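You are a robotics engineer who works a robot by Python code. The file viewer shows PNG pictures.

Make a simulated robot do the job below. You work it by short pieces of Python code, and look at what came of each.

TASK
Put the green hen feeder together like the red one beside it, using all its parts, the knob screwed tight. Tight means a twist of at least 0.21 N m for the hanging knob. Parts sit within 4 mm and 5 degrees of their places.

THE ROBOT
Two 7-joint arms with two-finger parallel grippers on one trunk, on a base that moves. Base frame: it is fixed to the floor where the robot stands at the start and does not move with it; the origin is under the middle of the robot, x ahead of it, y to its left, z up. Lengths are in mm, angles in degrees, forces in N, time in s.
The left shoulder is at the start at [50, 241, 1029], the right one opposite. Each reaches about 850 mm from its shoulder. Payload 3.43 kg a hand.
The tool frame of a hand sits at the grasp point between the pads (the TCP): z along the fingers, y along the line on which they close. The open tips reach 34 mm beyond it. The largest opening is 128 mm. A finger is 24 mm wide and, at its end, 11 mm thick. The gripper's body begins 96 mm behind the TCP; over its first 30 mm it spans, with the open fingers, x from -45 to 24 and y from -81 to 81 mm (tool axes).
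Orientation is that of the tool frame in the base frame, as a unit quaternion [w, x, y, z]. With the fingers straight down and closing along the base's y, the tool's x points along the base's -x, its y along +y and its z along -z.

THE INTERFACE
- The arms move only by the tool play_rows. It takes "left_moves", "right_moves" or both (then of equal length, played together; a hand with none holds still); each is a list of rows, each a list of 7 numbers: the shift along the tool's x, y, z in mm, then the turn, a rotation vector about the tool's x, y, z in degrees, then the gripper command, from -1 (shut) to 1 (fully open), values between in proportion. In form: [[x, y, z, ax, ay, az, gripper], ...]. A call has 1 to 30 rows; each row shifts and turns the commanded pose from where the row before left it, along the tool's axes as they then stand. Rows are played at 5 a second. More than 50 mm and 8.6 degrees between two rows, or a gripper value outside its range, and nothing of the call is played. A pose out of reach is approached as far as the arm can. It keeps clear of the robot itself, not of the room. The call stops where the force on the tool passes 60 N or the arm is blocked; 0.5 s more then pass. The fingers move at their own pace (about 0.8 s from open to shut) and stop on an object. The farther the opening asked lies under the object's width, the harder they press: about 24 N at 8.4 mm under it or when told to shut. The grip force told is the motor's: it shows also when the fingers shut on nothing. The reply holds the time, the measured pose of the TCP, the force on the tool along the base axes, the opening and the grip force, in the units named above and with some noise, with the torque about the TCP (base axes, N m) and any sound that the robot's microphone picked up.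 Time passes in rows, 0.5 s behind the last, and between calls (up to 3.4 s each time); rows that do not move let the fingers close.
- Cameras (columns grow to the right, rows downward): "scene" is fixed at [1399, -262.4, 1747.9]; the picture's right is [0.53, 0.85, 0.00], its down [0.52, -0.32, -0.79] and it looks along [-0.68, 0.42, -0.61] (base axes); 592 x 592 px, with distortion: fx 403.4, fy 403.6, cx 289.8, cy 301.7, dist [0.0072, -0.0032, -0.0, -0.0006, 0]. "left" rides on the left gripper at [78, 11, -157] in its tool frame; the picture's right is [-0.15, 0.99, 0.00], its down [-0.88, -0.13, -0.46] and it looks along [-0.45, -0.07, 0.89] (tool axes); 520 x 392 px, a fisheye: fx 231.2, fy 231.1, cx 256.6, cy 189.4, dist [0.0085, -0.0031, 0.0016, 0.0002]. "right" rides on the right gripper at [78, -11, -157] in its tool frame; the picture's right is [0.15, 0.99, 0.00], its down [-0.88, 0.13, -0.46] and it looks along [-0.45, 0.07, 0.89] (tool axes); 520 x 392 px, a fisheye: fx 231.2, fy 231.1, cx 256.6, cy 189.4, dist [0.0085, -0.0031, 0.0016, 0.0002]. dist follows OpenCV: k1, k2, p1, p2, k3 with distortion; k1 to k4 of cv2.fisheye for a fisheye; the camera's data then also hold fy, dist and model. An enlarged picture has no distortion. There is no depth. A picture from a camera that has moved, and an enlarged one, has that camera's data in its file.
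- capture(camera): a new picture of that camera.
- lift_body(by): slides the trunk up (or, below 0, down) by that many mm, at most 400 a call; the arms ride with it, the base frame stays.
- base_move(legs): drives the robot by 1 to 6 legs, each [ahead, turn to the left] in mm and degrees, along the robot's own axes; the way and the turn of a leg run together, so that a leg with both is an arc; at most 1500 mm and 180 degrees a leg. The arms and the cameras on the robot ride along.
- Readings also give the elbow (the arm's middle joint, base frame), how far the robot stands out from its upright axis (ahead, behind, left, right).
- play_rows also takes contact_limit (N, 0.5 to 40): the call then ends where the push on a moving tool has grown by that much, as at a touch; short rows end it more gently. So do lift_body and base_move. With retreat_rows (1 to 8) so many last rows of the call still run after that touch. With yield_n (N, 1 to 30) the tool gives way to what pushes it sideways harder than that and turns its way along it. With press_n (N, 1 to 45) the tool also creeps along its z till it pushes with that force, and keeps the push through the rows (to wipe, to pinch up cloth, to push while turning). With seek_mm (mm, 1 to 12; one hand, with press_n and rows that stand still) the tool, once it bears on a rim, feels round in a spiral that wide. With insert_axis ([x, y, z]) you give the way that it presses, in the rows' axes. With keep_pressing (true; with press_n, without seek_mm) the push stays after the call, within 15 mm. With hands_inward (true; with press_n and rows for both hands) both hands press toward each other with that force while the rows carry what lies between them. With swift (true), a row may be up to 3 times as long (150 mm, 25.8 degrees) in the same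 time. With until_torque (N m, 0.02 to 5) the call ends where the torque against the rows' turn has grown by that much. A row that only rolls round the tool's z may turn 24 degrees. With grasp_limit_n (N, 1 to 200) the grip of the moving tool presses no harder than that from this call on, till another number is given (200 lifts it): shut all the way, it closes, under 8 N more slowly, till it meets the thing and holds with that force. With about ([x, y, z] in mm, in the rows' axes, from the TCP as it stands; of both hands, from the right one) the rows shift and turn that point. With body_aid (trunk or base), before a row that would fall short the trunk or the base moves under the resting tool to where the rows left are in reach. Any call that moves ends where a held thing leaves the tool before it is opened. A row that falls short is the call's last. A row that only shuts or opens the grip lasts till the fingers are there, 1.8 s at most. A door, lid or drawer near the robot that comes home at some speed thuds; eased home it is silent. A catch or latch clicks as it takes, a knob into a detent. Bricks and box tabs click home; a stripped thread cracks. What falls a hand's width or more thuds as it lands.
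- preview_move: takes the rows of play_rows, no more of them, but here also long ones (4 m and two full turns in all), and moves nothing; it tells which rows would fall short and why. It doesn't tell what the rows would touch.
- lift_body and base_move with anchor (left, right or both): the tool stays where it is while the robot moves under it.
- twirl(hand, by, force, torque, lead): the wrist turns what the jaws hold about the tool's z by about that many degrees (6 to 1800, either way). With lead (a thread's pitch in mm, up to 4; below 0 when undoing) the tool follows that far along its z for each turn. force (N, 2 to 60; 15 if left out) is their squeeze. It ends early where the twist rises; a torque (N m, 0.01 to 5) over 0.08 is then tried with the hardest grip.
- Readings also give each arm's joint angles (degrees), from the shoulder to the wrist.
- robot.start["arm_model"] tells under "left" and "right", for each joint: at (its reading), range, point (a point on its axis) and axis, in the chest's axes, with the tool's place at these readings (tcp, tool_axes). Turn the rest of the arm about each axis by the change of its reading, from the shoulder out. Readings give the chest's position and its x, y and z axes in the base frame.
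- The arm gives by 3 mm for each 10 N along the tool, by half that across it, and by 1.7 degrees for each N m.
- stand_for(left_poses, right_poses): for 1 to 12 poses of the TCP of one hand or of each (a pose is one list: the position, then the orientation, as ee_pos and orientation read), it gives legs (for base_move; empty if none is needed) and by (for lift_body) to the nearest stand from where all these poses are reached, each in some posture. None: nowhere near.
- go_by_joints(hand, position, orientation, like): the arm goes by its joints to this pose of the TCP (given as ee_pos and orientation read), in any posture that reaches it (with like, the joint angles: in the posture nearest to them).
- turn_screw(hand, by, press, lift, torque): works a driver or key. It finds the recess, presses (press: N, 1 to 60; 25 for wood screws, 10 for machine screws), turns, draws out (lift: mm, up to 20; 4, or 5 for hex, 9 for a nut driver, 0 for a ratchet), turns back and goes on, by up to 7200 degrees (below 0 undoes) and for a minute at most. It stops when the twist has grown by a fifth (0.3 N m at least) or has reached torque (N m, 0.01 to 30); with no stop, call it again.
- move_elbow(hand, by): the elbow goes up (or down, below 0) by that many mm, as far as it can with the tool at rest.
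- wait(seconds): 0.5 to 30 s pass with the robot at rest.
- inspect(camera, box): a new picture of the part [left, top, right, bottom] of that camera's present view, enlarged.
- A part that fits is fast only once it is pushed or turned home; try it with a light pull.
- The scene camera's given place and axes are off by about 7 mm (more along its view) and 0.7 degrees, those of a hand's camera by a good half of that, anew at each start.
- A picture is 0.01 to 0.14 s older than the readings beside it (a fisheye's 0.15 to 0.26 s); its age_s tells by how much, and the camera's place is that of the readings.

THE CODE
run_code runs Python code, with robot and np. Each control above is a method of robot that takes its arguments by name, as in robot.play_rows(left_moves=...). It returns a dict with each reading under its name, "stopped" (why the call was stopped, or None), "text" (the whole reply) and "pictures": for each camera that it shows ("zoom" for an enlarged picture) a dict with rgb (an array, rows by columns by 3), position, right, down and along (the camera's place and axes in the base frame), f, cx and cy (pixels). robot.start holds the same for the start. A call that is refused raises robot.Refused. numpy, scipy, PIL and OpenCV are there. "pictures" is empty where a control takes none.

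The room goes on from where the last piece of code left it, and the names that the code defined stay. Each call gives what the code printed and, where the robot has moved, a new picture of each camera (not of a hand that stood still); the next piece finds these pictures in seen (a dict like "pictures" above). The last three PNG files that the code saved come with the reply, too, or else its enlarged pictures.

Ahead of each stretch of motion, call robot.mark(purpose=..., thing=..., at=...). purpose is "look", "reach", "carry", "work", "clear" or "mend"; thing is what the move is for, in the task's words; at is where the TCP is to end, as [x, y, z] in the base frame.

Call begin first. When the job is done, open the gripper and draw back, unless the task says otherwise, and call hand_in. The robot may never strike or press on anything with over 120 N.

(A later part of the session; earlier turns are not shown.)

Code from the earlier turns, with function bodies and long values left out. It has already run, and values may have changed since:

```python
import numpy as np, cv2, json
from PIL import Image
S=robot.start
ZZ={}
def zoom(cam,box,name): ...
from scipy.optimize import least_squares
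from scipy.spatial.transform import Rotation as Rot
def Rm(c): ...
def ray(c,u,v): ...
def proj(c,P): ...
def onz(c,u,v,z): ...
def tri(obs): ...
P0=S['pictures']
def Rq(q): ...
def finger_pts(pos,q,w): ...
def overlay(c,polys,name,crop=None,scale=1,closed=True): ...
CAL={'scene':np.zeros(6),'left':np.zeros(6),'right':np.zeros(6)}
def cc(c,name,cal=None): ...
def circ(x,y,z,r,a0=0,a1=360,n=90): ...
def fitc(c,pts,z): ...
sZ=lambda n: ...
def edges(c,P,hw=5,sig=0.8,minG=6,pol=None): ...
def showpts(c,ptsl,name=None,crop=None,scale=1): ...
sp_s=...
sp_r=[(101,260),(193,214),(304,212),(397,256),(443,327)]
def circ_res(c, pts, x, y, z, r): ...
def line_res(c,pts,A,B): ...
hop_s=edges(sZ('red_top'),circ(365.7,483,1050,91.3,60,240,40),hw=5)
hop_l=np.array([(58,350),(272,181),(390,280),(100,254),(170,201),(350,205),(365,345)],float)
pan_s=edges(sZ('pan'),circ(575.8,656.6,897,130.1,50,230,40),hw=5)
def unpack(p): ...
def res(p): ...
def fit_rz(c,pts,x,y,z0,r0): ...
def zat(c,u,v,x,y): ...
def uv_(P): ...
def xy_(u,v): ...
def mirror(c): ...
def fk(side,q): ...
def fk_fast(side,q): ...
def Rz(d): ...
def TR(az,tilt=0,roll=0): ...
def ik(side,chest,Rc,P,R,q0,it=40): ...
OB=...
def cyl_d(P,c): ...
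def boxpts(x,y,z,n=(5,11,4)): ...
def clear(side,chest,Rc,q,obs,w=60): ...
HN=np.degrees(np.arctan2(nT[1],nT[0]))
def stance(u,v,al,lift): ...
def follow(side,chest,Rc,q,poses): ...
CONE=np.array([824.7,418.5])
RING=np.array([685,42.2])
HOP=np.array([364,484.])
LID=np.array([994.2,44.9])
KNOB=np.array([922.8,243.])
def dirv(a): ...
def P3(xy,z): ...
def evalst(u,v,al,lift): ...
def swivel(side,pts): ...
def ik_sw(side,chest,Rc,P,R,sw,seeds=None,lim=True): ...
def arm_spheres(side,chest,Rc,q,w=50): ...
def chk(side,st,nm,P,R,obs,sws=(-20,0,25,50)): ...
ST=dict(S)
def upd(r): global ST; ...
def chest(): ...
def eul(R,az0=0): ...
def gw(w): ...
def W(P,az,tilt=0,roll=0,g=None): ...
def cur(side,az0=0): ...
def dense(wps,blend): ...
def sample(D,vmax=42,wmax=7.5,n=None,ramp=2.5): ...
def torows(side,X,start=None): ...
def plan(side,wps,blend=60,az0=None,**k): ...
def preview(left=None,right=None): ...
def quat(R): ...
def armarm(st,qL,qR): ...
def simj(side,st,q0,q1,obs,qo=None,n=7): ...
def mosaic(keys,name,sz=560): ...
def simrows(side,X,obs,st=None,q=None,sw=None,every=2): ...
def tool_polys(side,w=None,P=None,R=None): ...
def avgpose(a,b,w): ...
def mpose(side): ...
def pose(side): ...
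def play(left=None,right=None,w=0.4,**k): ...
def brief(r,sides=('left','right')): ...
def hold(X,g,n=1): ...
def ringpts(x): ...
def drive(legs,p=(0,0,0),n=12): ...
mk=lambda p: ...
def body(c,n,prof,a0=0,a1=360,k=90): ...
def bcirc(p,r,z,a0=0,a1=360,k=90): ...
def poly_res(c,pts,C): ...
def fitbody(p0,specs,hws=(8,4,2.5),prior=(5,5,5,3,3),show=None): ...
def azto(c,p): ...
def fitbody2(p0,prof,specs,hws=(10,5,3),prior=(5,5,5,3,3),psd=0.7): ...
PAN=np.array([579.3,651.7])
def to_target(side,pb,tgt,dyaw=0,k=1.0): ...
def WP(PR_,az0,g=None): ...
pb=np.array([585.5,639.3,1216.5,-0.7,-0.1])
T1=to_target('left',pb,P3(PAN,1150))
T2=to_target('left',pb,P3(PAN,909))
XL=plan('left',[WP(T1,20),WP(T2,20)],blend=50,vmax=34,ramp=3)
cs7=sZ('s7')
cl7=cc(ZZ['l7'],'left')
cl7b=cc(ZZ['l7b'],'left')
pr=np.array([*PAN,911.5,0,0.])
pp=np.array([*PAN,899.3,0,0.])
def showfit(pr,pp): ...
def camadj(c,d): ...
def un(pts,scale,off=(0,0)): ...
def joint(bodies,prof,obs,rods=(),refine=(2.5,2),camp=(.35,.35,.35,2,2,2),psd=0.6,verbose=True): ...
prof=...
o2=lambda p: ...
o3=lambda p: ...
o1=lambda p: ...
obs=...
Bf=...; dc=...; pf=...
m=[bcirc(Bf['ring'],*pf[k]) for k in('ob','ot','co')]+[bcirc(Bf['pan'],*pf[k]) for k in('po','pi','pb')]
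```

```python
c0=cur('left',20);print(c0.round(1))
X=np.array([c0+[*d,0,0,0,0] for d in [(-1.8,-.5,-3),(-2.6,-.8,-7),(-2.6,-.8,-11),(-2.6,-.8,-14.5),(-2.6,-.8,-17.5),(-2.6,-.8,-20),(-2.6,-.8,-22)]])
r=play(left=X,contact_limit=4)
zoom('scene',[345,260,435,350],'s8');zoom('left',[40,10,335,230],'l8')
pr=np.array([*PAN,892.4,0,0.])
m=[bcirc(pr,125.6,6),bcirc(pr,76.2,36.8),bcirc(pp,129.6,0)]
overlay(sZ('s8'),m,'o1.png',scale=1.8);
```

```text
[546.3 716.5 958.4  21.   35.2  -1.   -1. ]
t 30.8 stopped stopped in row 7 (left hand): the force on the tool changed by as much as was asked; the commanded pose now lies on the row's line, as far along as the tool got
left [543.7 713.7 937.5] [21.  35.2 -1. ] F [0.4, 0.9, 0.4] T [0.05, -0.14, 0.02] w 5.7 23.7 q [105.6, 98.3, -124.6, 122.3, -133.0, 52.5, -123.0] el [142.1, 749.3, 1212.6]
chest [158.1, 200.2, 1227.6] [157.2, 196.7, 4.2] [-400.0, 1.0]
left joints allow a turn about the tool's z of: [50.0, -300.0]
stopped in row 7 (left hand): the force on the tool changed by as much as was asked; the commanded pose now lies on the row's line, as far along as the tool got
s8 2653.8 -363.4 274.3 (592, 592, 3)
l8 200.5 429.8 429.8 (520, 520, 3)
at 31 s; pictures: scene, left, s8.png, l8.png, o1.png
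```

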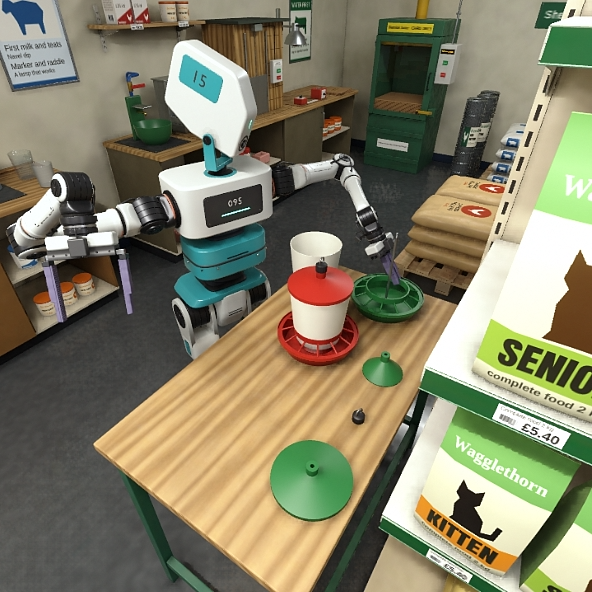

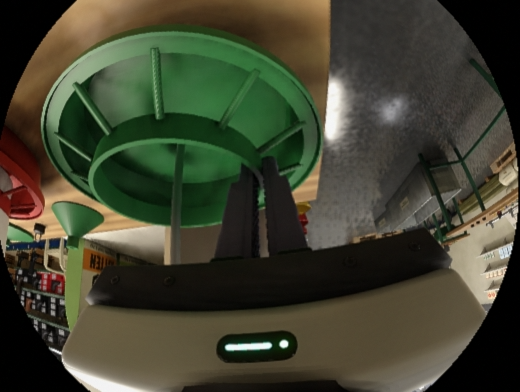

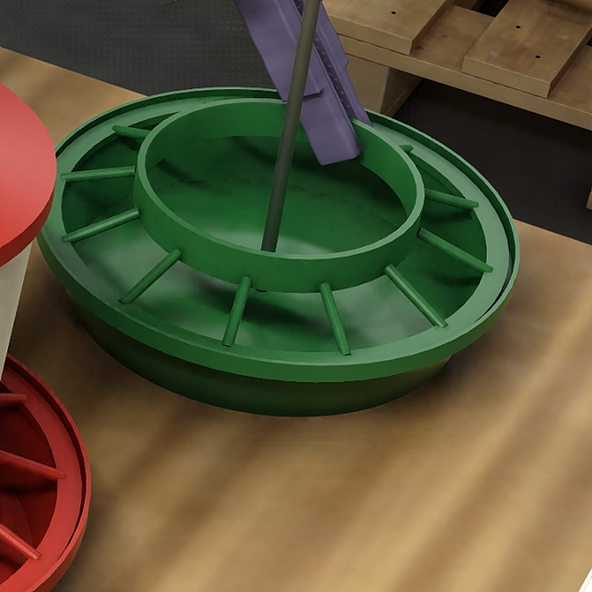

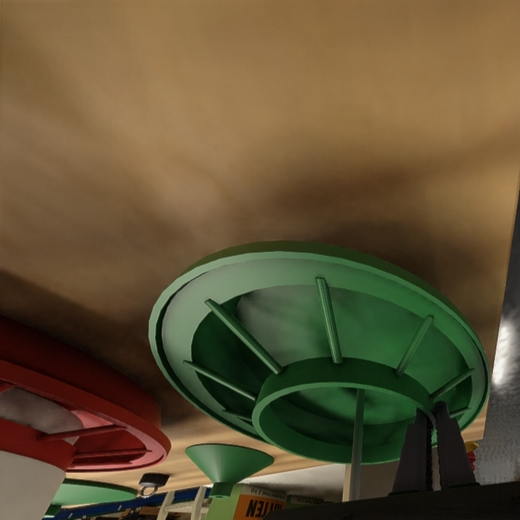

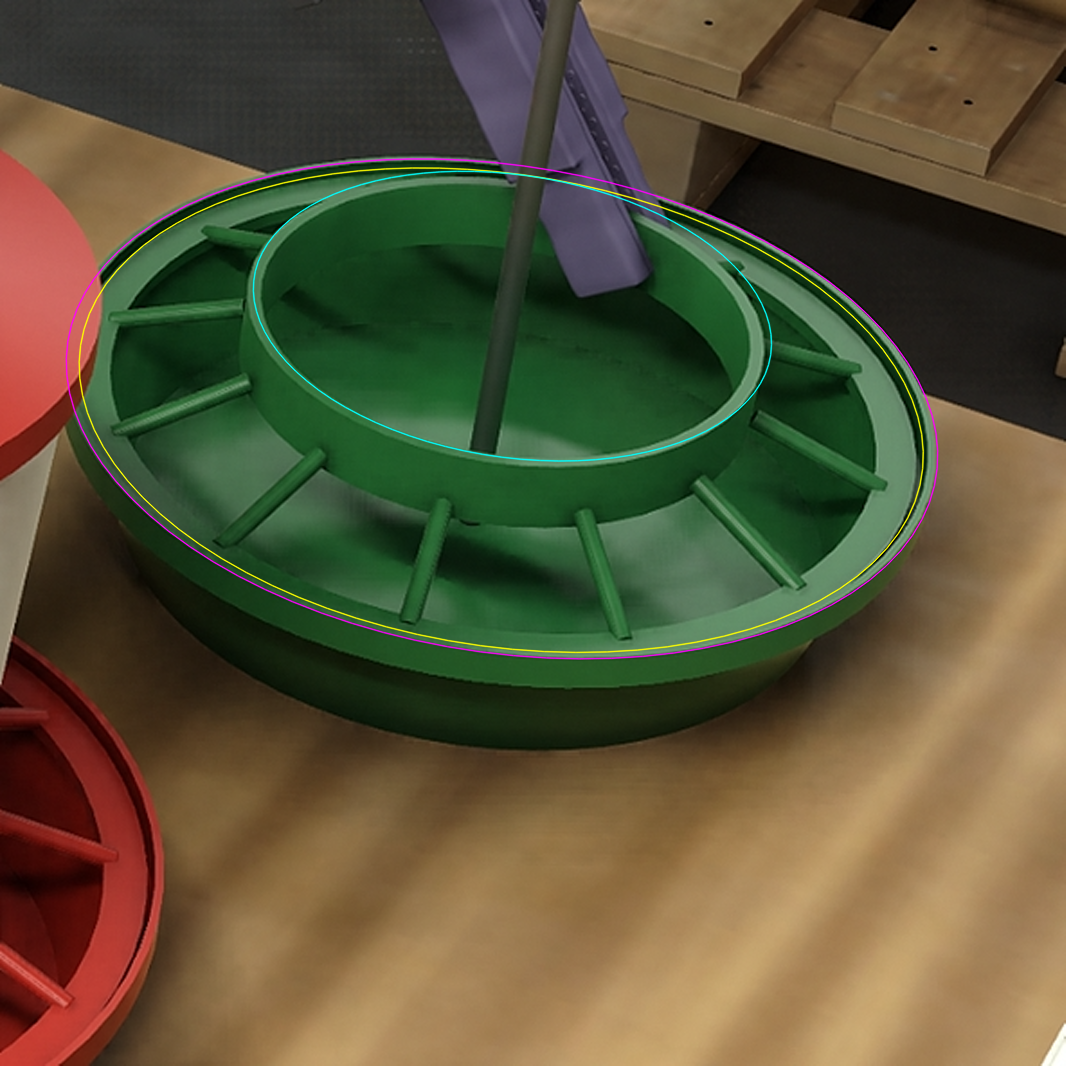

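```python
zoom('left',[45,190,115,260],'l8_cone')
print(tri([(sZ('cone_top'),308,238),(cc(ZZ['l6_col'],'left'),119.5,149.5)]))
BODY=np.vstack([boxpts((-27,27),(-78,78),(-160,-96),(5,21,4)),boxpts((-48,-20),(-20,20),(-145,-96),(3,7,4))])
OB['red']=[(614.5,325.3,130,847,900),(614.5,325.3,86,900,1000),(614.5,325.3,93,1000,1068),(614.5,325.3,97,1068,1085),(614.5,325.3,60,1085,1100),(614.5,325.3,17,1100,1170)]
OB['pan']=[(*PAN,130,847,899),(*PAN,77,899,930)]
st=chest();print(uv_(st[0]+st[1]@[50,241,0]))
TH=37
for lean in (-55,-62,-70,-78):
    RC=TR(HN+lean+180,-TH);PC=P3(CONE,912)-24*RC[:,2]
    for sw in (10,30,50):
        q,e=ik_sw('left',*st,PC,RC,sw,seeds=[[84,30,-105,60,-59,35,-40]]);print(lean,sw,round(e),q.round().astype(int),clear('left',*st,q,['red','hopper','rod']))
```

```text
l8_cone 799.2 1079.6 78.7 (520, 520, 3)
(array([825.54258168, 416.17511326, 919.10102462]), [0.9849034575301094, 0.9849034575300237])
[ -64.  923. 1228.]
-55 10 0 [  85   37 -102   73  -91   37    2] {'red': (16, 'body'), 'hopper': (89, 'upper'), 'rod': (40, 'fore'), 'shelf': (136, 'body')}
-55 30 0 [  98   32 -126   73  -71   25   -2] {'red': (16, 'body'), 'hopper': (116, 'upper'), 'rod': (59, 'fore'), 'shelf': (136, 'body')}
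-55 50 0 [ 107   24 -146   73  -37   16  -22] {'red': (16, 'body'), 'hopper': (124, 'upper'), 'rod': (83, 'fore'), 'shelf': (136, 'body')}
-62 10 0 [  85   36 -102   68  -79   38  -15] {'red': (28, 'body'), 'hopper': (88, 'upper'), 'rod': (32, 'fore'), 'shelf': (126, 'body')}
-62 30 0 [  97   32 -125   68  -56   28  -23] {'red': (28, 'body'), 'hopper': (115, 'upper'), 'rod': (51, 'fore'), 'shelf': (126, 'body')}
-62 50 0 [ 105   24 -146   68  -19   21  -45] {'red': (28, 'body'), 'hopper': (123, 'upper'), 'rod': (74, 'fore'), 'shelf': (126, 'body')}
-70 10 0 [  84   35 -101   62  -67   42  -34] {'red': (41, 'body'), 'hopper': (85, 'upper'), 'rod': (26, 'fore'), 'shelf': (115, 'body')}
-70 30 0 [  95   31 -124   62  -42   34  -44] {'red': (41, 'body'), 'hopper': (113, 'upper'), 'rod': (44, 'fore'), 'shelf': (115, 'body')}
-70 50 0 [ 103   24 -145   62  -10   29  -62] {'red': (41, 'body'), 'hopper': (121, 'upper'), 'rod': (66, 'fore'), 'shelf': (115, 'body')}
-78 10 0 [  83   32 -100   54  -58   48  -50] {'red': (53, 'body'), 'hopper': (81, 'upper'), 'rod': (25, 'fore'), 'shelf': (105, 'body')}
-78 30 0 [  93   29 -123   54  -33   42  -60] {'red': (53, 'body'), 'hopper': (110, 'upper'), 'rod': (40, 'fore'), 'shelf': (105, 'body')}
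-78 50 0 [ 100   23 -144   54   -5   38  -73] {'red': (53, 'body'), 'hopper': (119, 'upper'), 'rod': (61, 'fore'), 'shelf': (105, 'body')}
at 31 s; pictures: l8_cone.png
```

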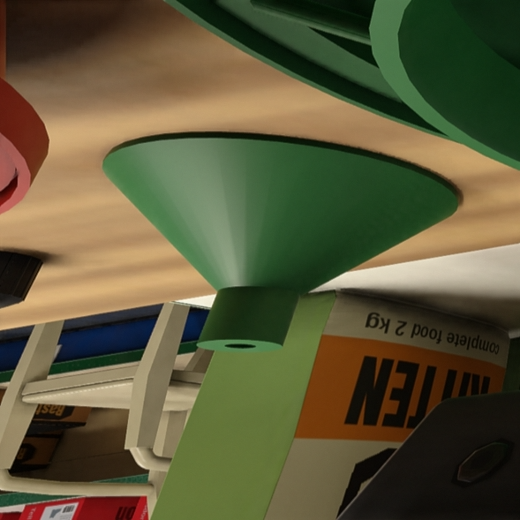

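```python
def arm_spheres(side,chest,Rc,q,w=45):
    p,R,pts,axs=fk_fast(side,q);T=lambda X:np.atleast_2d(X)@Rc.T+chest
    sh,el,wr=pts[1],pts[3],pts[5];out=[]
    out.append(('upper',T(np.linspace(sh,el,8)),70));out.append(('fore',T(np.linspace(el,wr,16)),45))
    out.append(('wrist',T(np.linspace(wr,p-R[:,2]*170,4)),45))
    out.append(('body',T(BODY@R.T+p),0));out.append(('cam',T(p+R@[83,-11 if side=='right' else 11,-167]),24))
    F=np.vstack([boxpts((-12,12),(s*w/2,s*(w/2+16)),(-96,34),(3,2,14)) for s in(-1,1)]);out.append(('fing',T(F@R.T+p),0))
    return out
CONE=np.array([825.0,417.8])
azC=HN-72+180;RC=TR(azC,-TH);PC=P3(CONE,912)-24*RC[:,2];print(PC)
c0=cur('left',20);g0=gw(34)
op=np.array([np.r_[c0[:6],g0]]);c1=op[-1]
D=dense([c1,W(c0[:3]+[0,0,215],25,35,g=g0),W([660,620,1215],85,-5,g=gw(46)),W(PC+[-25,28,190],azC,-TH),W(PC+[0,0,50],azC,-TH)],[90,90,90])
XL=np.vstack([op,sample(D,vmax=44,wmax=8)]);print(len(XL));preview(left=XL)
QL=simrows('left',XL,['red','hopper','rod'],every=1)
```

```text
[815.27280243 428.47698782 931.16725224]
26
every row is in reach
0 [544. 714. 938.] e0 [ 106   98 -124  122 -133   53 -123] sw8 {'red': (204, 'body'), 'hopper': (61, 'body'), 'rod': (21, 'fing'), 'shelf': (274, 'fing')}
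1 [544. 714. 946.] e0 [ 106   99 -123  123 -131   54 -124] sw6 {'red': (208, 'body'), 'hopper': (62, 'body'), 'rod': (21, 'fing'), 'shelf': (274, 'fing')}
2 [544. 714. 972.] e0 [ 109  100 -119  124 -127   59 -127] sw3 {'red': (210, 'body'), 'hopper': (64, 'cam'), 'rod': (21, 'fing'), 'shelf': (274, 'fing')}
3 [ 544.  714. 1016.] e0 [ 112  101 -113  125 -120   67 -131] sw-3 {'red': (210, 'body'), 'hopper': (78, 'cam'), 'rod': (21, 'fing'), 'shelf': (275, 'fing')}
4 [ 544.  714. 1059.] e0 [ 116  100 -108  125 -114   74 -133] sw-7 {'red': (213, 'body'), 'hopper': (106, 'cam'), 'rod': (21, 'fing'), 'shelf': (275, 'fing')}
5 [ 547.  711. 1103.] e0 [ 119   96 -103  123 -109   83 -132] sw-11 {'red': (219, 'body'), 'hopper': (128, 'upper'), 'rod': (17, 'fing'), 'shelf': (273, 'fing')}
6 [ 558.  702. 1138.] e0 [ 122   87 -100  117 -104   92 -125] sw-11 {'red': (222, 'body'), 'hopper': (128, 'upper'), 'rod': (4, 'fing'), 'shelf': (263, 'fing')}
7 [ 571.  692. 1158.] e0 [ 123   79  -99  110 -100   98 -118] sw-9 {'red': (226, 'body'), 'hopper': (129, 'upper'), 'rod': (11, 'fing'), 'shelf': (253, 'fing')}
8 [ 583.  682. 1171.] e0 [ 123   72  -99  103  -96  102 -112] sw-7 {'red': (232, 'body'), 'hopper': (129, 'upper'), 'rod': (21, 'fing'), 'shelf': (244, 'fing')}
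9 [ 596.  672. 1180.] e0 [ 122   66  -99   95  -92  105 -106] sw-5 {'red': (228, 'fing'), 'hopper': (129, 'upper'), 'rod': (34, 'fing'), 'shelf': (235, 'fing')}
10 [ 609.  661. 1187.] e0 [ 122   60  -99   87  -88  107 -101] sw-3 {'red': (223, 'fing'), 'hopper': (129, 'upper'), 'rod': (22, 'fing'), 'shelf': (219, 'body')}
11 [ 622.  650. 1193.] e0 [ 121   55 -100   79  -84  108  -97] sw-2 {'red': (218, 'fing'), 'hopper': (129, 'upper'), 'rod': (21, 'fing'), 'shelf': (199, 'body')}
12 [ 636.  638. 1196.] e0 [ 120   51 -100   72  -80  109  -93] sw-1 {'red': (212, 'fing'), 'hopper': (129, 'upper'), 'rod': (25, 'fing'), 'shelf': (182, 'body')}
13 [ 650.  624. 1198.] e0 [119  47 -99  65 -77 109 -88] sw-0 {'red': (206, 'fing'), 'hopper': (129, 'upper'), 'rod': (36, 'fing'), 'shelf': (166, 'body')}
14 [ 664.  609. 1197.] e0 [117  44 -98  59 -74 109 -83] sw-1 {'red': (193, 'fing'), 'hopper': (129, 'upper'), 'rod': (52, 'fing'), 'shelf': (150, 'body')}
15 [ 680.  593. 1194.] e0 [114  42 -96  54 -72 107 -77] sw-2 {'red': (171, 'fing'), 'hopper': (129, 'upper'), 'rod': (76, 'fing'), 'shelf': (139, 'body')}
16 [ 696.  574. 1187.] e0 [112  41 -93  52 -70 104 -70] sw-3 {'red': (148, 'fing'), 'hopper': (129, 'upper'), 'rod': (104, 'fing'), 'shelf': (131, 'body')}
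17 [ 714.  552. 1176.] e0 [109  40 -91  53 -68 100 -63] sw-4 {'red': (123, 'fing'), 'hopper': (127, 'upper'), 'rod': (133, 'fing'), 'shelf': (127, 'body')}
18 [ 732.  530. 1163.] e0 [106  41 -90  55 -66  93 -55] sw-4 {'red': (102, 'fing'), 'hopper': (126, 'upper'), 'rod': (147, 'body'), 'shelf': (127, 'body')}
19 [ 750.  507. 1149.] e0 [104  41 -90  59 -66  85 -47] sw-3 {'red': (86, 'fing'), 'hopper': (124, 'upper'), 'rod': (140, 'fore'), 'shelf': (126, 'body')}
20 [ 770.  482. 1127.] e0 [101  42 -89  64 -67  75 -39] sw-2 {'red': (77, 'fing'), 'hopper': (122, 'upper'), 'rod': (121, 'fore'), 'shelf': (122, 'body')}
21 [ 788.  460. 1095.] e0 [ 97  42 -90  67 -69  65 -32] sw-1 {'red': (77, 'fing'), 'hopper': (118, 'upper'), 'rod': (96, 'fore'), 'shelf': (120, 'body')}
22 [ 801.  445. 1056.] e0 [ 93  40 -92  68 -71  58 -30] sw1 {'red': (59, 'body'), 'hopper': (113, 'upper'), 'rod': (71, 'fore'), 'shelf': (118, 'body')}
23 [ 809.  435. 1015.] e0 [ 89  38 -92  66 -72  54 -31] sw2 {'red': (44, 'body'), 'hopper': (104, 'upper'), 'rod': (49, 'fore'), 'shelf': (115, 'body')}
24 [814. 430. 990.] e0 [ 86  37 -93  64 -72  51 -32] sw3 {'red': (43, 'body'), 'hopper': (95, 'upper'), 'rod': (39, 'fore'), 'shelf': (113, 'body')}
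25 [815. 428. 981.] e0 [ 85  36 -93  63 -72  51 -33] sw3 {'red': (43, 'body'), 'hopper': (92, 'upper'), 'rod': (36, 'fore'), 'shelf': (112, 'body')}
at 31 s; pictures: scene
```

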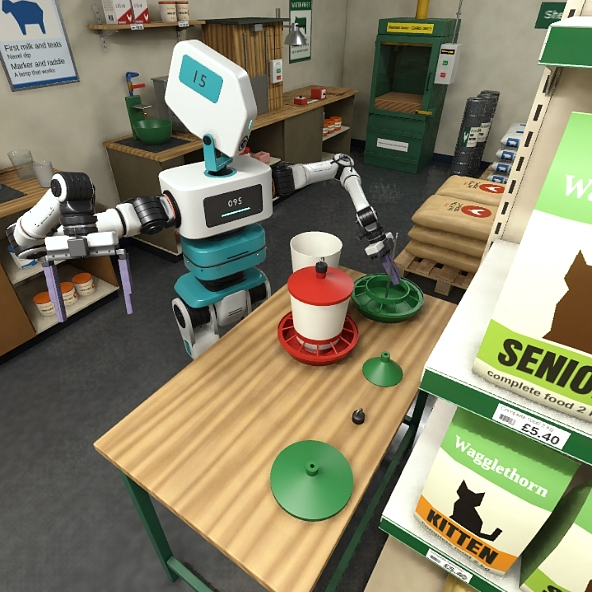

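```python
D=dense([c1,W(c0[:3]+[-3,5,280],23,33,g=g0),W([665,615,1222],88,-8,g=gw(46)),W(PC+[-25,28,190],azC,-TH),W(PC+[0,0,50],azC,-TH)],[75,90,90])
XL=sample(D,vmax=45,wmax=8);print(len(XL));r=preview(left=XL)
q=np.array(ST['left_joint angles']);st=chest();mn={}
for x in XL:
    q,e=ik('left',*st,x[:3],TR(*x[3:6]),q);cl_=clear('left',*st,q,['red','hopper','rod']);print(cl_['rod'][0],end=' ')
    for k,v in cl_.items(): mn[k]=min(mn.get(k,(1e9,)),v)
print(mn)
assert 'every row' in r['text'] and mn['rod'][0]>=20
robot.mark(purpose='clear',thing='green grille ring',at=c0[:3].round().tolist())
r=play(left=op)
robot.mark(purpose='reach',thing='green cone',at=PC.round().tolist())
r=play(left=XL)
zoom('scene',[300,180,440,400],'s9');zoom('scene',[355,315,415,385],'s9b');zoom('left',[190,130,330,270],'l9')
```

```text
27
every row is in reach
21 21 22 23 24 25 23 34 44 50 55 49 46 47 49 60 80 106 135 149 135 115 90 65 44 35 33 {'red': (43, 'body'), 'hopper': (62, 'body'), 'rod': (21, 'fing'), 'shelf': (112, 'body')}
t 31.6 stopped None
left [542.7 714.  935.4] [21.  35.2 -1. ] F [-0.8, 0.0, -0.1] T [0.02, 0.0, -0.04] w 33.7 0.1 q [105.6, 98.6, -124.5, 122.3, -133.0, 52.5, -123.2] el [139.2, 749.8, 1210.6]
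chest [158.2, 200.3, 1227.7] [157.2, 196.7, 4.2] [-400.0, 1.0]
left joints allow a turn about the tool's z of: [50.0, -300.0]
t 37.3 stopped None
left [815.2 427.9 981.4] [ 1.322e+02 -3.710e+01  1.000e-01] F [0.1, 0.4, -0.2] T [-0.01, 0.05, -0.02] w 45.4 0.0 q [90.2, 35.6, -102.0, 63.3, -64.1, 46.9, -34.7] el [438.6, 628.2, 1223.3]
chest [159.1, 199.7, 1225.9] [157.2, 196.7, 4.2] [-400.0, 1.0]
left joints allow a turn about the tool's z of: [140.0, -230.0]
s9 1086.8 79.9 327.4 (592, 592, 3)
s9b 3414.7 -509.7 -112.8 (592, 592, 3)
l9 797.9 246.2 218.2 (520, 520, 3)
at 37 s; pictures: scene, left, s9.png, s9b.png, l9.png
```

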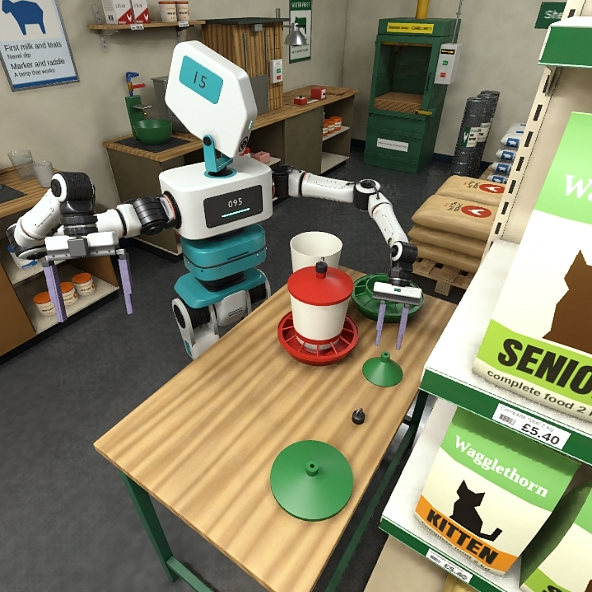

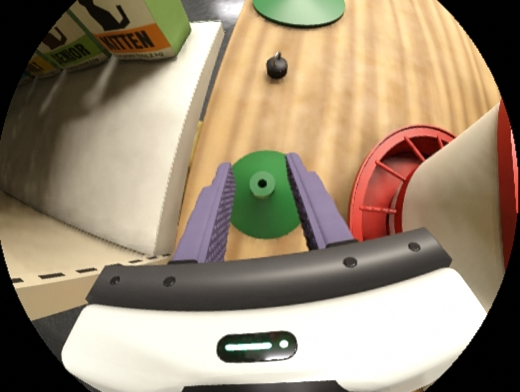

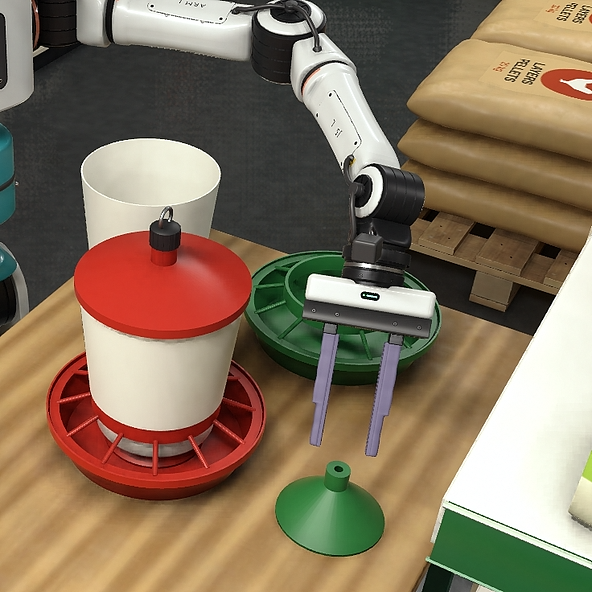

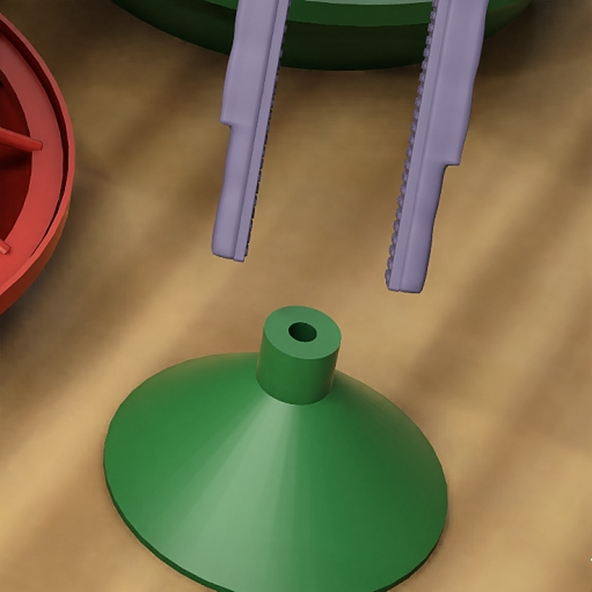

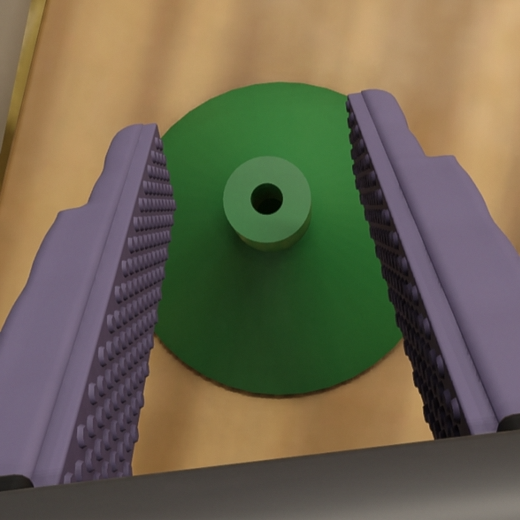

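```python
zoom('left',[258,46,296,84],'l9_knob');zoom('left',[245,0,355,45],'l9_lid')
cl9=cc(ZZ['l9'],'left');cs9=sZ('s9b')
B,e=tri([(cs9,302.5,332),(cl9,267,199)]);print(B,e,onz(cl9,267,199,917.3))
P,R=mpose('left');print(P,eul(R))
m=[circ(*CONE,917.3,13.1),circ(*CONE,849,60.3)]+tool_polys('left',P=P,R=R)
mosaic([overlay(cs9,m,None,crop=[180,200,460,480],scale=2),overlay(cl9,m,None,crop=[120,60,400,340],scale=2)],'o1.png',560)
XG=plan('left',[W(PC,azC,-TH)],vmax=18);simrows('left',XG,['red','hopper','rod'])
mosaic([overlay(cc(ZZ['l9_knob'],'left'),[circ(*KNOB,847,16.2),circ(*KNOB,867,16.2)],None),overlay(cc(ZZ['l9_lid'],'left'),[circ(*LID,858,96),circ(*LID,847,96)],None)],'o2.png',520)
```

```text
l9_knob 1939.8 61.6 1433.6 (520, 520, 3)
l9_lid 778.5 50.7 991.8 (520, 520, 3)
[827.17905292 415.90275135 920.639141  ] [0.19873998970938592, 0.19873998970937126] [827.87914473 415.62464052 917.3       ]
[815.2 427.9 981.4] [ 1.32185294e+02 -3.70686448e+01  1.10272415e-01]
1 [815. 428. 970.] e0 [  89   36 -102   63  -64   46  -35] sw10 {'red': (43, 'body'), 'hopper': (101, 'upper'), 'rod': (38, 'fore'), 'shelf': (113, 'body')}
3 [815. 428. 942.] e0 [  86   35 -102   61  -64   44  -37] sw11 {'red': (43, 'body'), 'hopper': (90, 'upper'), 'rod': (28, 'fore'), 'shelf': (113, 'body')}
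5 [815. 428. 931.] e0 [  85   34 -102   60  -64   43  -38] sw11 {'red': (44, 'body'), 'hopper': (85, 'upper'), 'rod': (26, 'fore'), 'shelf': (112, 'body')}
at 37 s; pictures: l9_lid.png, o1.png, o2.png
```

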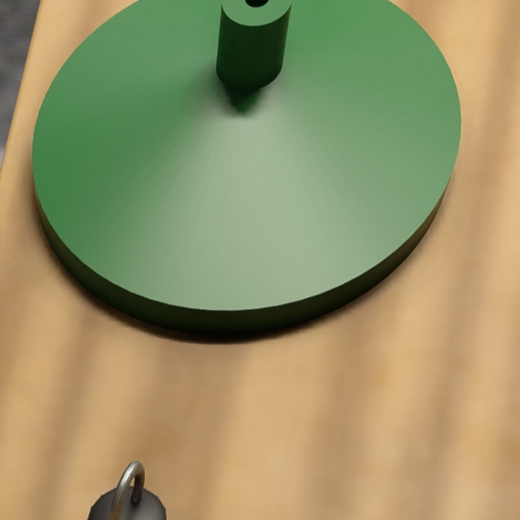

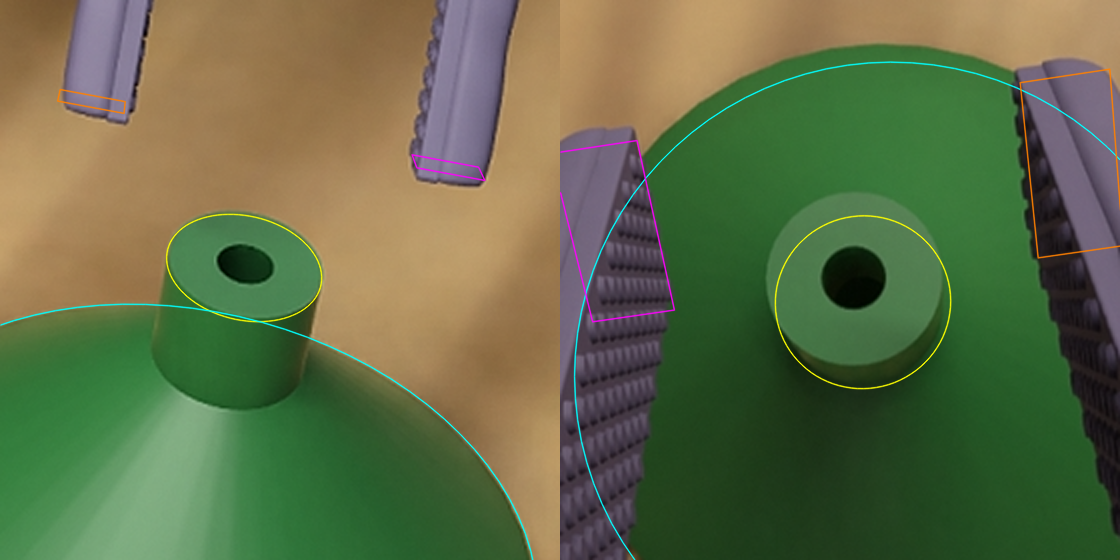

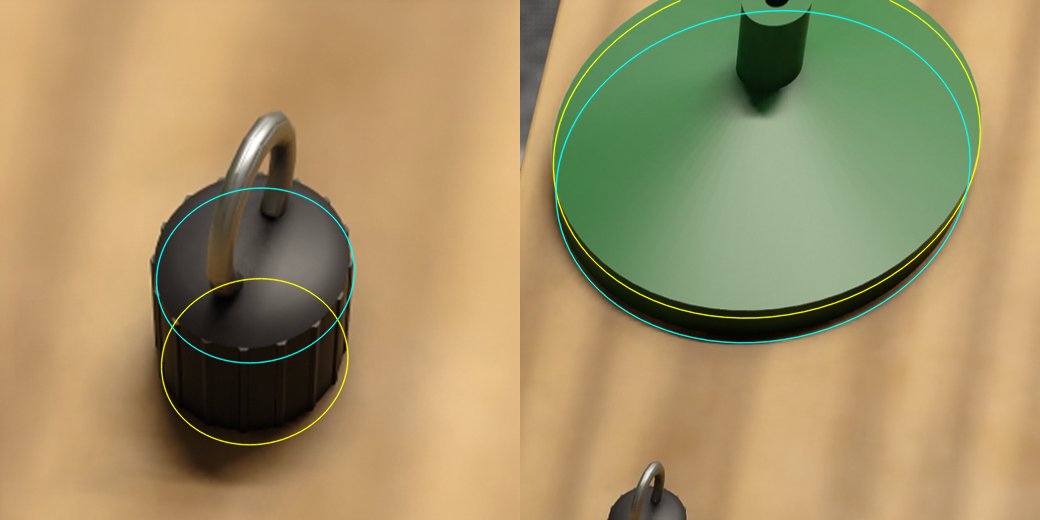

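```python
def rel(c,P,R): return (R.T@(c['position']-P)).round(2),(Rm(c)@R).round(4).tolist()
print(rel(ZZ['l9'],*mpose('left')));print(rel(seen['left'],*mpose('left')))
print(rel(ZZ['l_f0'],np.array(S['left_ee_pos']),Rq(S['left_orientation'])));print(rel(P0['left'],np.array(S['left_ee_pos']),Rq(S['left_orientation'])))
print(rel(ZZ['r_f0'],np.array(S['right_ee_pos']),Rq(S['right_orientation'])))
print(rel(ZZ['l3'],np.array([631.7,90.8,961.8]),TR(39.6,35.3,.3)))
print(rel(ZZ['l7'],np.array([546.3,716.5,958.4]),TR(21,35.2,-1)))
print(rel(ZZ['l6_rod'],np.array([551.2,704.3,1261.5]),TR(21.4,35.2,0)))
print(rel(ZZ['l8'],np.array([543.7,713.7,937.5]),TR(21,35.2,-1)))
print(rel(ZZ['r6_lid'],np.array([586.6,-255.3,1224.3]),TR(-20.3,25.1,0)))
print(ST['left_orientation'])
```

```text
(array([  78.59,   10.95, -156.34]), [[-0.1474, 0.9891, -0.0017], [-0.8807, -0.132, -0.455], [-0.4502, -0.0656, 0.8905]])
(array([  78.59,   10.95, -156.34]), [[-0.1474, 0.9891, -0.0017], [-0.8807, -0.132, -0.455], [-0.4502, -0.0656, 0.8905]])
(array([  77.54,   11.65, -157.25]), [[-0.1446, 0.9895, 0.0007], [-0.8801, -0.1283, -0.4571], [-0.4521, -0.0667, 0.8895]])
(array([  77.54,   11.65, -157.25]), [[-0.1446, 0.9895, 0.0007], [-0.8801, -0.1283, -0.4571], [-0.4521, -0.0667, 0.8895]])
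(array([  75.4,  -10.6, -156.9]), [[0.1459, 0.9893, 0.0002], [-0.881, 0.1299, -0.455], [-0.4502, 0.0662, 0.8905]])
(array([  75.72,   13.22, -157.35]), [[-0.1471, 0.9891, 0.0017], [-0.8804, -0.1302, -0.4559], [-0.4507, -0.0687, 0.8901]])
(array([  78.24,    9.65, -156.01]), [[-0.149, 0.9888, 0.0006], [-0.8793, -0.1322, -0.4575], [-0.4524, -0.0687, 0.8892]])
(array([  78.  ,   11.87, -158.8 ]), [[-0.1474, 0.989, 0.0007], [-0.8802, -0.1309, -0.4562], [-0.4512, -0.0679, 0.8899]])
(array([  78.5 ,   12.56, -157.  ]), [[-0.1497, 0.9888, 0.0016], [-0.8799, -0.1324, -0.4564], [-0.4512, -0.0697, 0.8898]])
(array([  78.12,  -10.25, -156.08]), [[0.1443, 0.9896, 0.001], [-0.881, 0.129, -0.4552], [-0.4504, 0.0648, 0.8905]])
[0.128, 0.867, -0.384, 0.291]
at 37 s; pictures: none, as the robot has not moved
```

```python
NOM={}
for s,sg in(('left',1),('right',-1)):
    al=np.array([-0.4502,-0.0664*sg,0.8905]);al/=np.linalg.norm(al);rt=np.array([-0.1459*sg,0.9893,0]);rt-=al*(rt@al);rt/=np.linalg.norm(rt)
    NOM[s]=(np.array([77.66,11.45*sg,-157.]),np.array([rt,np.cross(al,rt),al]))
def campose(c,side):
    U,_,Vt=np.linalg.svd(Rm(c));R=(U@Vt).T@NOM[side][1];return c['position']-R@NOM[side][0],R
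def toolcam(c,side):
    d=dict(c);d['position']=NOM[side][0];d['right'],d['down'],d['along']=NOM[side][1];return d
# views: name->(side, picture key, ee reading)
V={'L0':('left','l_f0',np.array(S['left_ee_pos'])),'R0':('right','r_f0',np.array(S['right_ee_pos'])),'L1':('left','l1_hop',np.array([271.7,347.3,1306.6])),'R1':('right','r1_ring',np.array([373.1,-14.2,1311.6])),
'L2':('left','l2_pan',np.array([450.4,269,1235.1])),'L3':('left','l3',np.array([631.7,90.8,961.8])),'L5':('left','l5_rod',np.array([430.2,470.9,1263])),'L6':('left','l6_rod',np.array([551.2,704.3,1261.5])),
'R6':('right','r6_lid',np.array([586.6,-255.3,1224.3])),'L8':('left','l8_cone',np.array([543.7,713.7,937.5])),'L9':('left','l9',np.array([815.2,427.9,981.4]))}
for k,(s,p,e) in V.items(): print(k,campose(ZZ[p],s)[0].round(1),(e-campose(ZZ[p],s)[0]).round(1),eul(campose(ZZ[p],s)[1]).round(2))
ims=[]
for k,cr in [('r1_ring',None),('l1_ring',None)]: ims.append(cv2.resize(ZZ[k]['rgb'],None,fx=1,fy=1))
Image.fromarray(np.hstack([cv2.resize(ZZ['s1_rh']['rgb'][470:592,60:450],None,fx=3,fy=3,interpolation=cv2.INTER_CUBIC)])).save('o1.png')
Image.fromarray(np.vstack([cv2.resize(ZZ['s1_lh']['rgb'][360:480,120:440],None,fx=3,fy=3,interpolation=cv2.INTER_CUBIC),cv2.resize(ZZ['s3']['rgb'][210:330,150:470],None,fx=3,fy=3,interpolation=cv2.INTER_CUBIC),cv2.resize(ZZ['s9b']['rgb'][210:330,160:480],None,fx=3,fy=3,interpolation=cv2.INTER_CUBIC)])).save('o2.png')
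```

```text
L0 [ 270.7  347.5 1107.1] [-0.5 -0.1 -0.4] [-0.04  0.01  0.06]
R0 [ 373.3  -12.8 1110.9] [-2.3 -0.8  0.1] [-0.   -0.    0.01]
L1 [ 271.4  347.2 1306.6] [0.3 0.1 0. ] [-0.01 -0.11  0.03]
R1 [ 372.7  -12.8 1311.2] [ 0.4 -1.4  0.4] [ 0.05 -0.04 -0.07]
L2 [ 449.8  270.4 1234.3] [ 0.6 -1.4  0.8] [21.9  24.86 -0.16]
L3 [631.9  92.8 963.3] [-0.2 -2.  -1.5] [39.51 35.34  0.35]
L5 [ 429.1  471.8 1263. ] [ 1.1 -0.9 -0. ] [16.81 35.33 -0.04]
L6 [ 550.  704. 1263.] [ 1.2  0.3 -1.5] [ 2.129e+01  3.527e+01 -1.000e-02]
R6 [ 586.9 -254.4 1223.3] [-0.3 -0.9  1. ] [-2.040e+01  2.511e+01  1.000e-02]
L8 [542.9 714.  937.2] [ 0.8 -0.3  0.3] [20.73 35.27 -1.05]
L9 [816.2 427.3 981.4] [-1.   0.6 -0. ] [ 1.3208e+02 -3.7060e+01  8.0000e-02]
at 37 s; pictures: o1.png, o2.png
```

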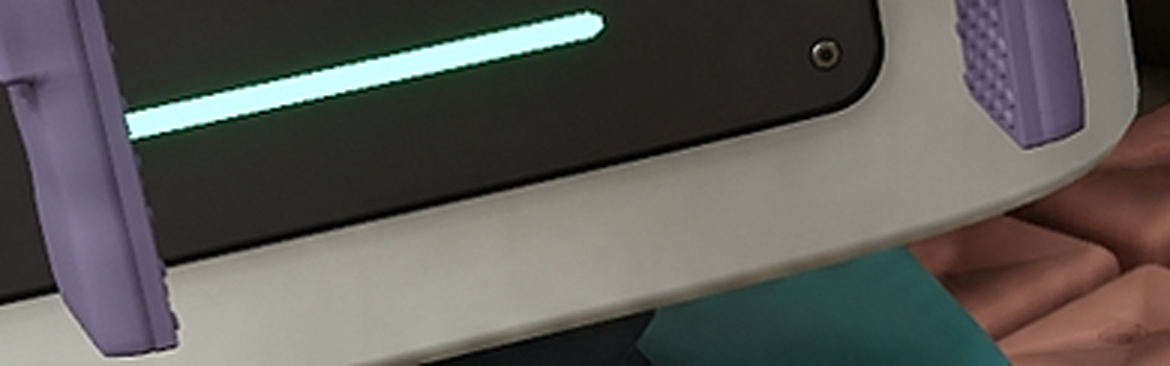

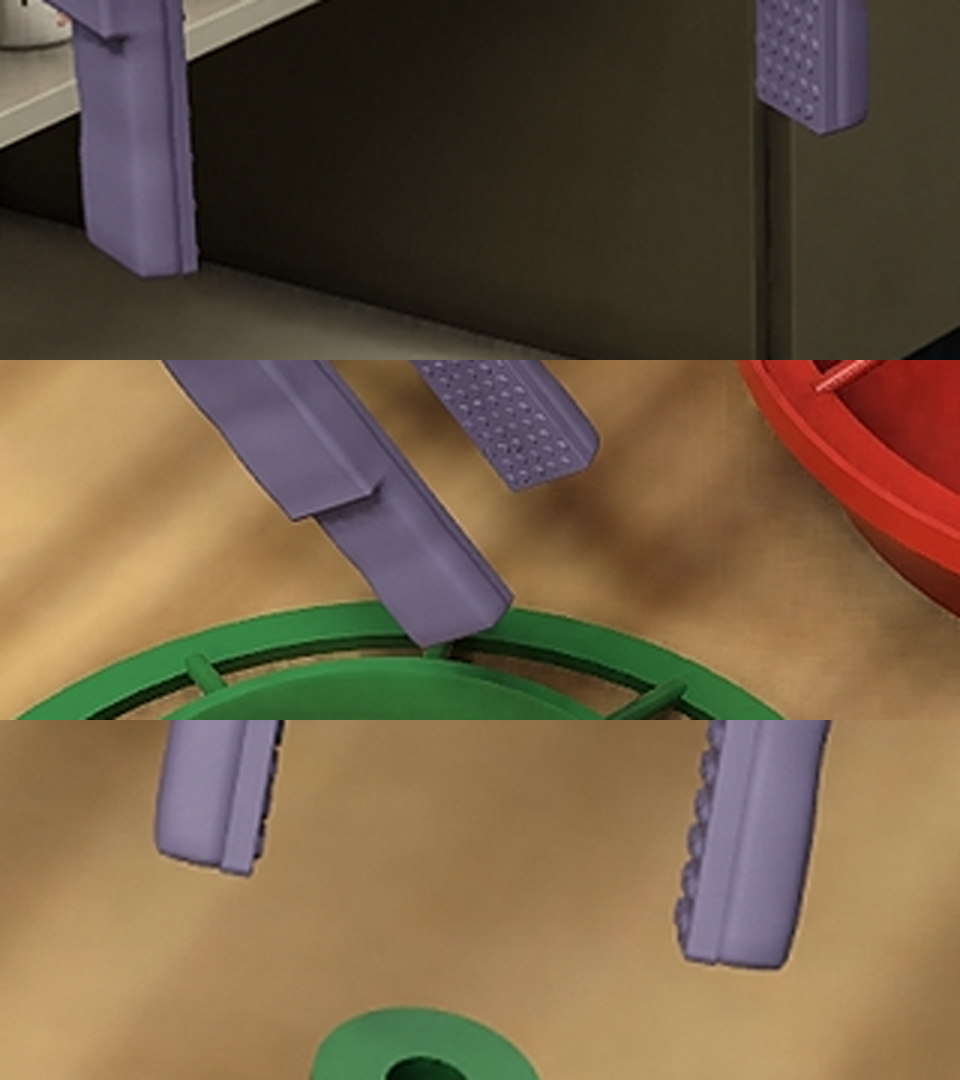

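```python
u3=lambda p,off:tuple(un([p],3,off)[0])
# finger corners in scene: (zoom, view, index, uv, width)
FS=[('s_rh','R0',0,(177.3,544),128.1),('s_rh','R0',4,(428.3,467.7),128.1),('s_lh','L0',0,(204.7,516.7),128.1),('s_lh','L0',4,(395.3,462.7),128.1),
('s1_rh','R1',0,u3((176,347),(60,470)),128.1),('s1_rh','R1',4,u3((1027,148),(60,470)),128.1),('s1_lh','L1',0,u3((197,270),(120,360)),128.1),('s1_lh','L1',4,u3((820,135),(120,360)),128.1),
('s3','L3',0,u3((514,599-360),(150,210)),42.2),('s3','L3',5,u3((514,491-360),(150,210)),42.2),('s3','L3',4,u3((588,469-360),(150,210)),42.2),
('s9b','L9',4,u3((251,877-720),(160,210)),45.4),('s9b','L9',0,u3((686,962-720),(160,210)),45.4)]
FH=[('l_f0','left',1,(279,171),128.1),('l_f0','left',0,(342,370),128.1),('l_f1','left',5,(124,184),128.1),('l_f1','left',4,(124,402),128.1),('r_f0','right',1,(321,175),128.1),('r_f0','right',0,(322,399),128.1),('r_f1','right',5,(234,176),128.1),('r_f1','right',4,(171,376),128.1),
('l9','left',1,(156,124),45.4),('l9','left',5,(348,95),45.4)]
PT=[('tip','S','rodtip',(301.5,189),2),('tip','L5','l5_rod',(279.5,478),1),('tip','L6','l6_rod',(269.5,463),1),
('base','S','pan',(294.5,466),1.5),('base','L5','l5_rod',(179,149),1),('base','L6','l6_rod',(287,143),1),('base','L2','l2_pan',(163,209),1),('base','R0','r_pan',(275,52),1),
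('cone','S','cone_top',(308,238),2),('cone','L6','l6_col',(119.5,149.5),1),('cone','L9','l9',(267,199),1),('cone','L8','l8_cone',(240,347),1),
('lid','S','lid_top',(298,232),2),('lid','L3','l3_lid',(265,338),1),('lid','R6','r6_lid',(267,341.5),1),
('knob','S','knob',(309,292),4),('knob','L9','l9_knob',(252,261),2),('knob','L3','l3_knob',(257,279),2),('knob','R6','r6_knob',(240,289),2)]
vn=list(V)
def stat(key,side,circles):
    return [edges(cc(ZZ[key],side),C,hw=4) for C in circles]
ringE={'R1':('r1_ring',edges(cc(ZZ['r1_ring'],'right'),circ(*RING,853,125.3,-90,90,30),hw=3)),'S':('ring',edges(sZ('ring'),circ(*RING,853,125.3,80,230,30),hw=3))}
hopE={'S':('red_top',hop_s),'L0':('l_hop',hop_l),'L1':('l1_hop',np.vstack([edges(cc(ZZ['l1_hop'],'left'),circ(*HOP,1049,92,-120,-20,15),hw=3),edges(cc(ZZ['l1_hop'],'left'),circ(*HOP,1049,92,70,150,15),hw=3)]))}
sp_r1=[(203,111),(306,109),(393,155),(438,231),(433,313),(383,378),(302,415),(213,414),(130,382),(79,318),(71,235),(116,159)]
nm2=['dw','hw','tipz','ringx','ringy','ringz','rr','ph','hx','hy','hz','hr','px','py','pz','ptz','cx','cy','cz','lx','ly','lz','kx','ky','kz','prz','prr']
g0=np.array([2.7,12,34,685,42.2,853.9,116.9,144.2,364,483.9,1049,92,579.5,651.9,850.4,1137.6,825,418,917.3,994.2,44.9,900.5,922.8,243,867,899.3,129.5])
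def bres(x,parts=False):
    cal={'scene':x[:6],'left':x[6:12],'right':x[12:18]};g=dict(zip(nm2,x[18:18+len(nm2)]));dv=x[18+len(nm2):].reshape(-1,6);r={}
    def C(v,k):
        if v=='S': return cc(ZZ[k],'scene',cal['scene'])
        return camadj(cc(ZZ[k],V[v][0],cal[V[v][0]]),dv[vn.index(v)])
    def fp(i,w): return np.array([-g['hw'] if i%4==0 else g['hw'],(-1 if i<4 else 1)*(w+g['dw'])/2,g['tipz']])
    o=[]
    for k,v,i,uv,w in FS:
        P,R=campose(camadj(ZZ[V[v][1]],dv[vn.index(v)]),V[v][0]);o.append((proj(C('S',k),P+R@fp(i,w))[0]-uv)/1.2)
    r['FS']=np.concatenate(o)
    r['FH']=np.concatenate([(proj(cc(toolcam(ZZ[k],s),s,cal[s]),fp(i,w))[0]-uv)/2 for k,s,i,uv,w in FH])
    X={'tip':[g['px'],g['py'],g['ptz']],'base':[g['px'],g['py'],g['pz']],'cone':[g['cx'],g['cy'],g['cz']],'lid':[g['lx'],g['ly'],g['lz']],'knob':[g['kx'],g['ky'],g['kz']]}
    r['PT']=np.concatenate([(proj(C(v,k),X[n])[0]-uv)/s for n,v,k,uv,s in PT])
    a=np.radians(g['ph']-30*np.arange(12));SP=np.stack([g['ringx']+g['rr']*np.cos(a),g['ringy']+g['rr']*np.sin(a),g['ringz']+0*a],1)
    r['sp']=np.concatenate([(proj(C('S','ring'),SP)-sp_s).ravel()/2,(proj(C('R0','r_ring2'),SP[[9,10,11,0,1]])-sp_r).ravel()/2,(proj(C('R1','r1_ring'),SP[[11,0,1,2,3,4,5,6,7,8,9,10]])-sp_r1).ravel()/2])
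    r['hop']=np.concatenate([poly_res(C(v,k),e,np.vstack([circ(g['hx'],g['hy'],g['hz'],g['hr'],-5,365,371)]))/1.5 for v,(k,e) in hopE.items()])
    r['pan']=np.concatenate([poly_res(C('S','pan'),pan_s,circ(g['px'],g['py'],g['prz'],g['prr'],30,250,200))/1.5,poly_res(C('S','pan'),[(340,535),(130,459),(480,507)],circ(g['px'],g['py'],g['prz'],g['prr'],-150,60,200))/3])
    r['pri']=np.concatenate([x[:3]/.45,x[3:6]/[4,4,6],x[6:9]/.3,x[9:12]/[2.3,2.3,3],x[12:15]/.3,x[15:18]/[2.3,2.3,3],[(g['dw']-2.5)/1,(g['hw']-12)/.3,(g['tipz']-34)/.4]])
    r['dv']=(dv/[.07,.07,.07,.45,.45,.45]).ravel()
    return r if parts else np.concatenate(list(r.values()))
xb=np.concatenate([CAL['scene'],CAL['left'],CAL['right'],g0,np.zeros(6*len(vn))])
o=least_squares(bres,xb,loss='soft_l1',max_nfev=25);xb=o.x
print(xb[:18].reshape(3,6).round(2));G2=dict(zip(nm2,xb[18:].round(1).tolist()));print(G2)
for k,v in bres(xb,True).items(): print(k,round(float(np.sqrt(np.mean(v**2))),2),v.round(1).tolist() if k in('FS','FH','PT','pri') else '')
sd=np.sqrt(np.diag(np.linalg.inv(o.jac.T@o.jac)));print(sd[:18].reshape(3,6).round(2),dict(zip(nm2,sd[18:].round(1).tolist())))
```

```text
[[-0.54  0.23  0.17  3.93  1.1   4.79]
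 [ 0.19  0.02 -0.29 -2.89 -1.22  3.76]
 [ 0.36 -0.2  -0.38 -0.62  1.7   4.93]]
{'dw': 1.9, 'hw': 11.8, 'tipz': 34.0, 'ringx': 686.3, 'ringy': 44.6, 'ringz': 857.1, 'rr': 115.9, 'ph': 145.0, 'hx': 364.0, 'hy': 483.1, 'hz': 1050.4, 'hr': 92.0, 'px': 578.7, 'py': 650.6, 'pz': 855.4, 'ptz': 1140.2, 'cx': 826.1, 'cy': 416.9, 'cz': 923.9, 'lx': 994.7, 'ly': 47.9, 'lz': 905.6, 'kx': 921.9, 'ky': 246.2, 'kz': 871.1, 'prz': 902.9, 'prr': 128.3}
FS 0.78 [-0.1, 0.5, 0.1, 1.0, 0.0, 0.1, 0.7, 0.1, -0.7, -0.2, 1.1, -0.7, -0.3, 0.4, 1.2, 0.1, 0.2, -0.8, -0.2, -0.2, 0.4, -0.9, -0.4, 0.3, -2.8, -0.6]
FH 0.83 [-0.5, -0.9, -0.3, -1.0, 0.2, 1.3, -0.2, 0.8, -0.3, 2.2, 0.2, 0.4, 0.0, -1.7, -0.1, -0.7, 0.3, -0.5, -0.8, 0.2]
PT 0.72 [1.9, -0.4, -0.2, 0.3, -0.1, -1.8, 1.3, -0.7, -1.0, -0.2, 0.8, 0.7, -1.8, -0.3, 0.4, -1.2, 0.4, 0.5, -0.6, 0.7, 0.8, 0.2, 0.3, 0.3, -0.2, 0.1, 0.1, 0.0, 0.3, 0.1, 0.3, 0.0, 0.1, -0.2, 1.0, -0.3, -0.4, 0.2]
sp 17.64 
hop 0.5 
pan 0.44 
pri 0.87 [-1.2, 0.5, 0.4, 1.0, 0.3, 0.8, 0.6, 0.1, -1.0, -1.3, -0.5, 1.3, 1.2, -0.7, -1.3, -0.3, 0.7, 1.6, -0.6, -0.7, -0.1]
dv 5.63 
[[0.1  0.08 0.05 1.94 2.11 1.14]
 [0.1  0.08 0.08 0.35 0.45 0.58]
 [0.18 0.1  0.11 0.42 0.7  0.67]] {'dw': 0.3, 'hw': 0.1, 'tipz': 0.4, 'ringx': 1.0, 'ringy': 0.6, 'ringz': 1.3, 'rr': 0.4, 'ph': 0.2, 'hx': 0.6, 'hy': 0.5, 'hz': 0.8, 'hr': 0.2, 'px': 0.6, 'py': 0.5, 'pz': 1.3, 'ptz': 0.7, 'cx': 0.6, 'cy': 0.5, 'cz': 0.7, 'lx': 0.8, 'ly': 0.7, 'lz': 0.9, 'kx': 0.7, 'ky': 0.7, 'kz': 0.7, 'prz': 1.0, 'prr': 0.6}
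at 37 s; pictures: none, as the robot has not moved
```

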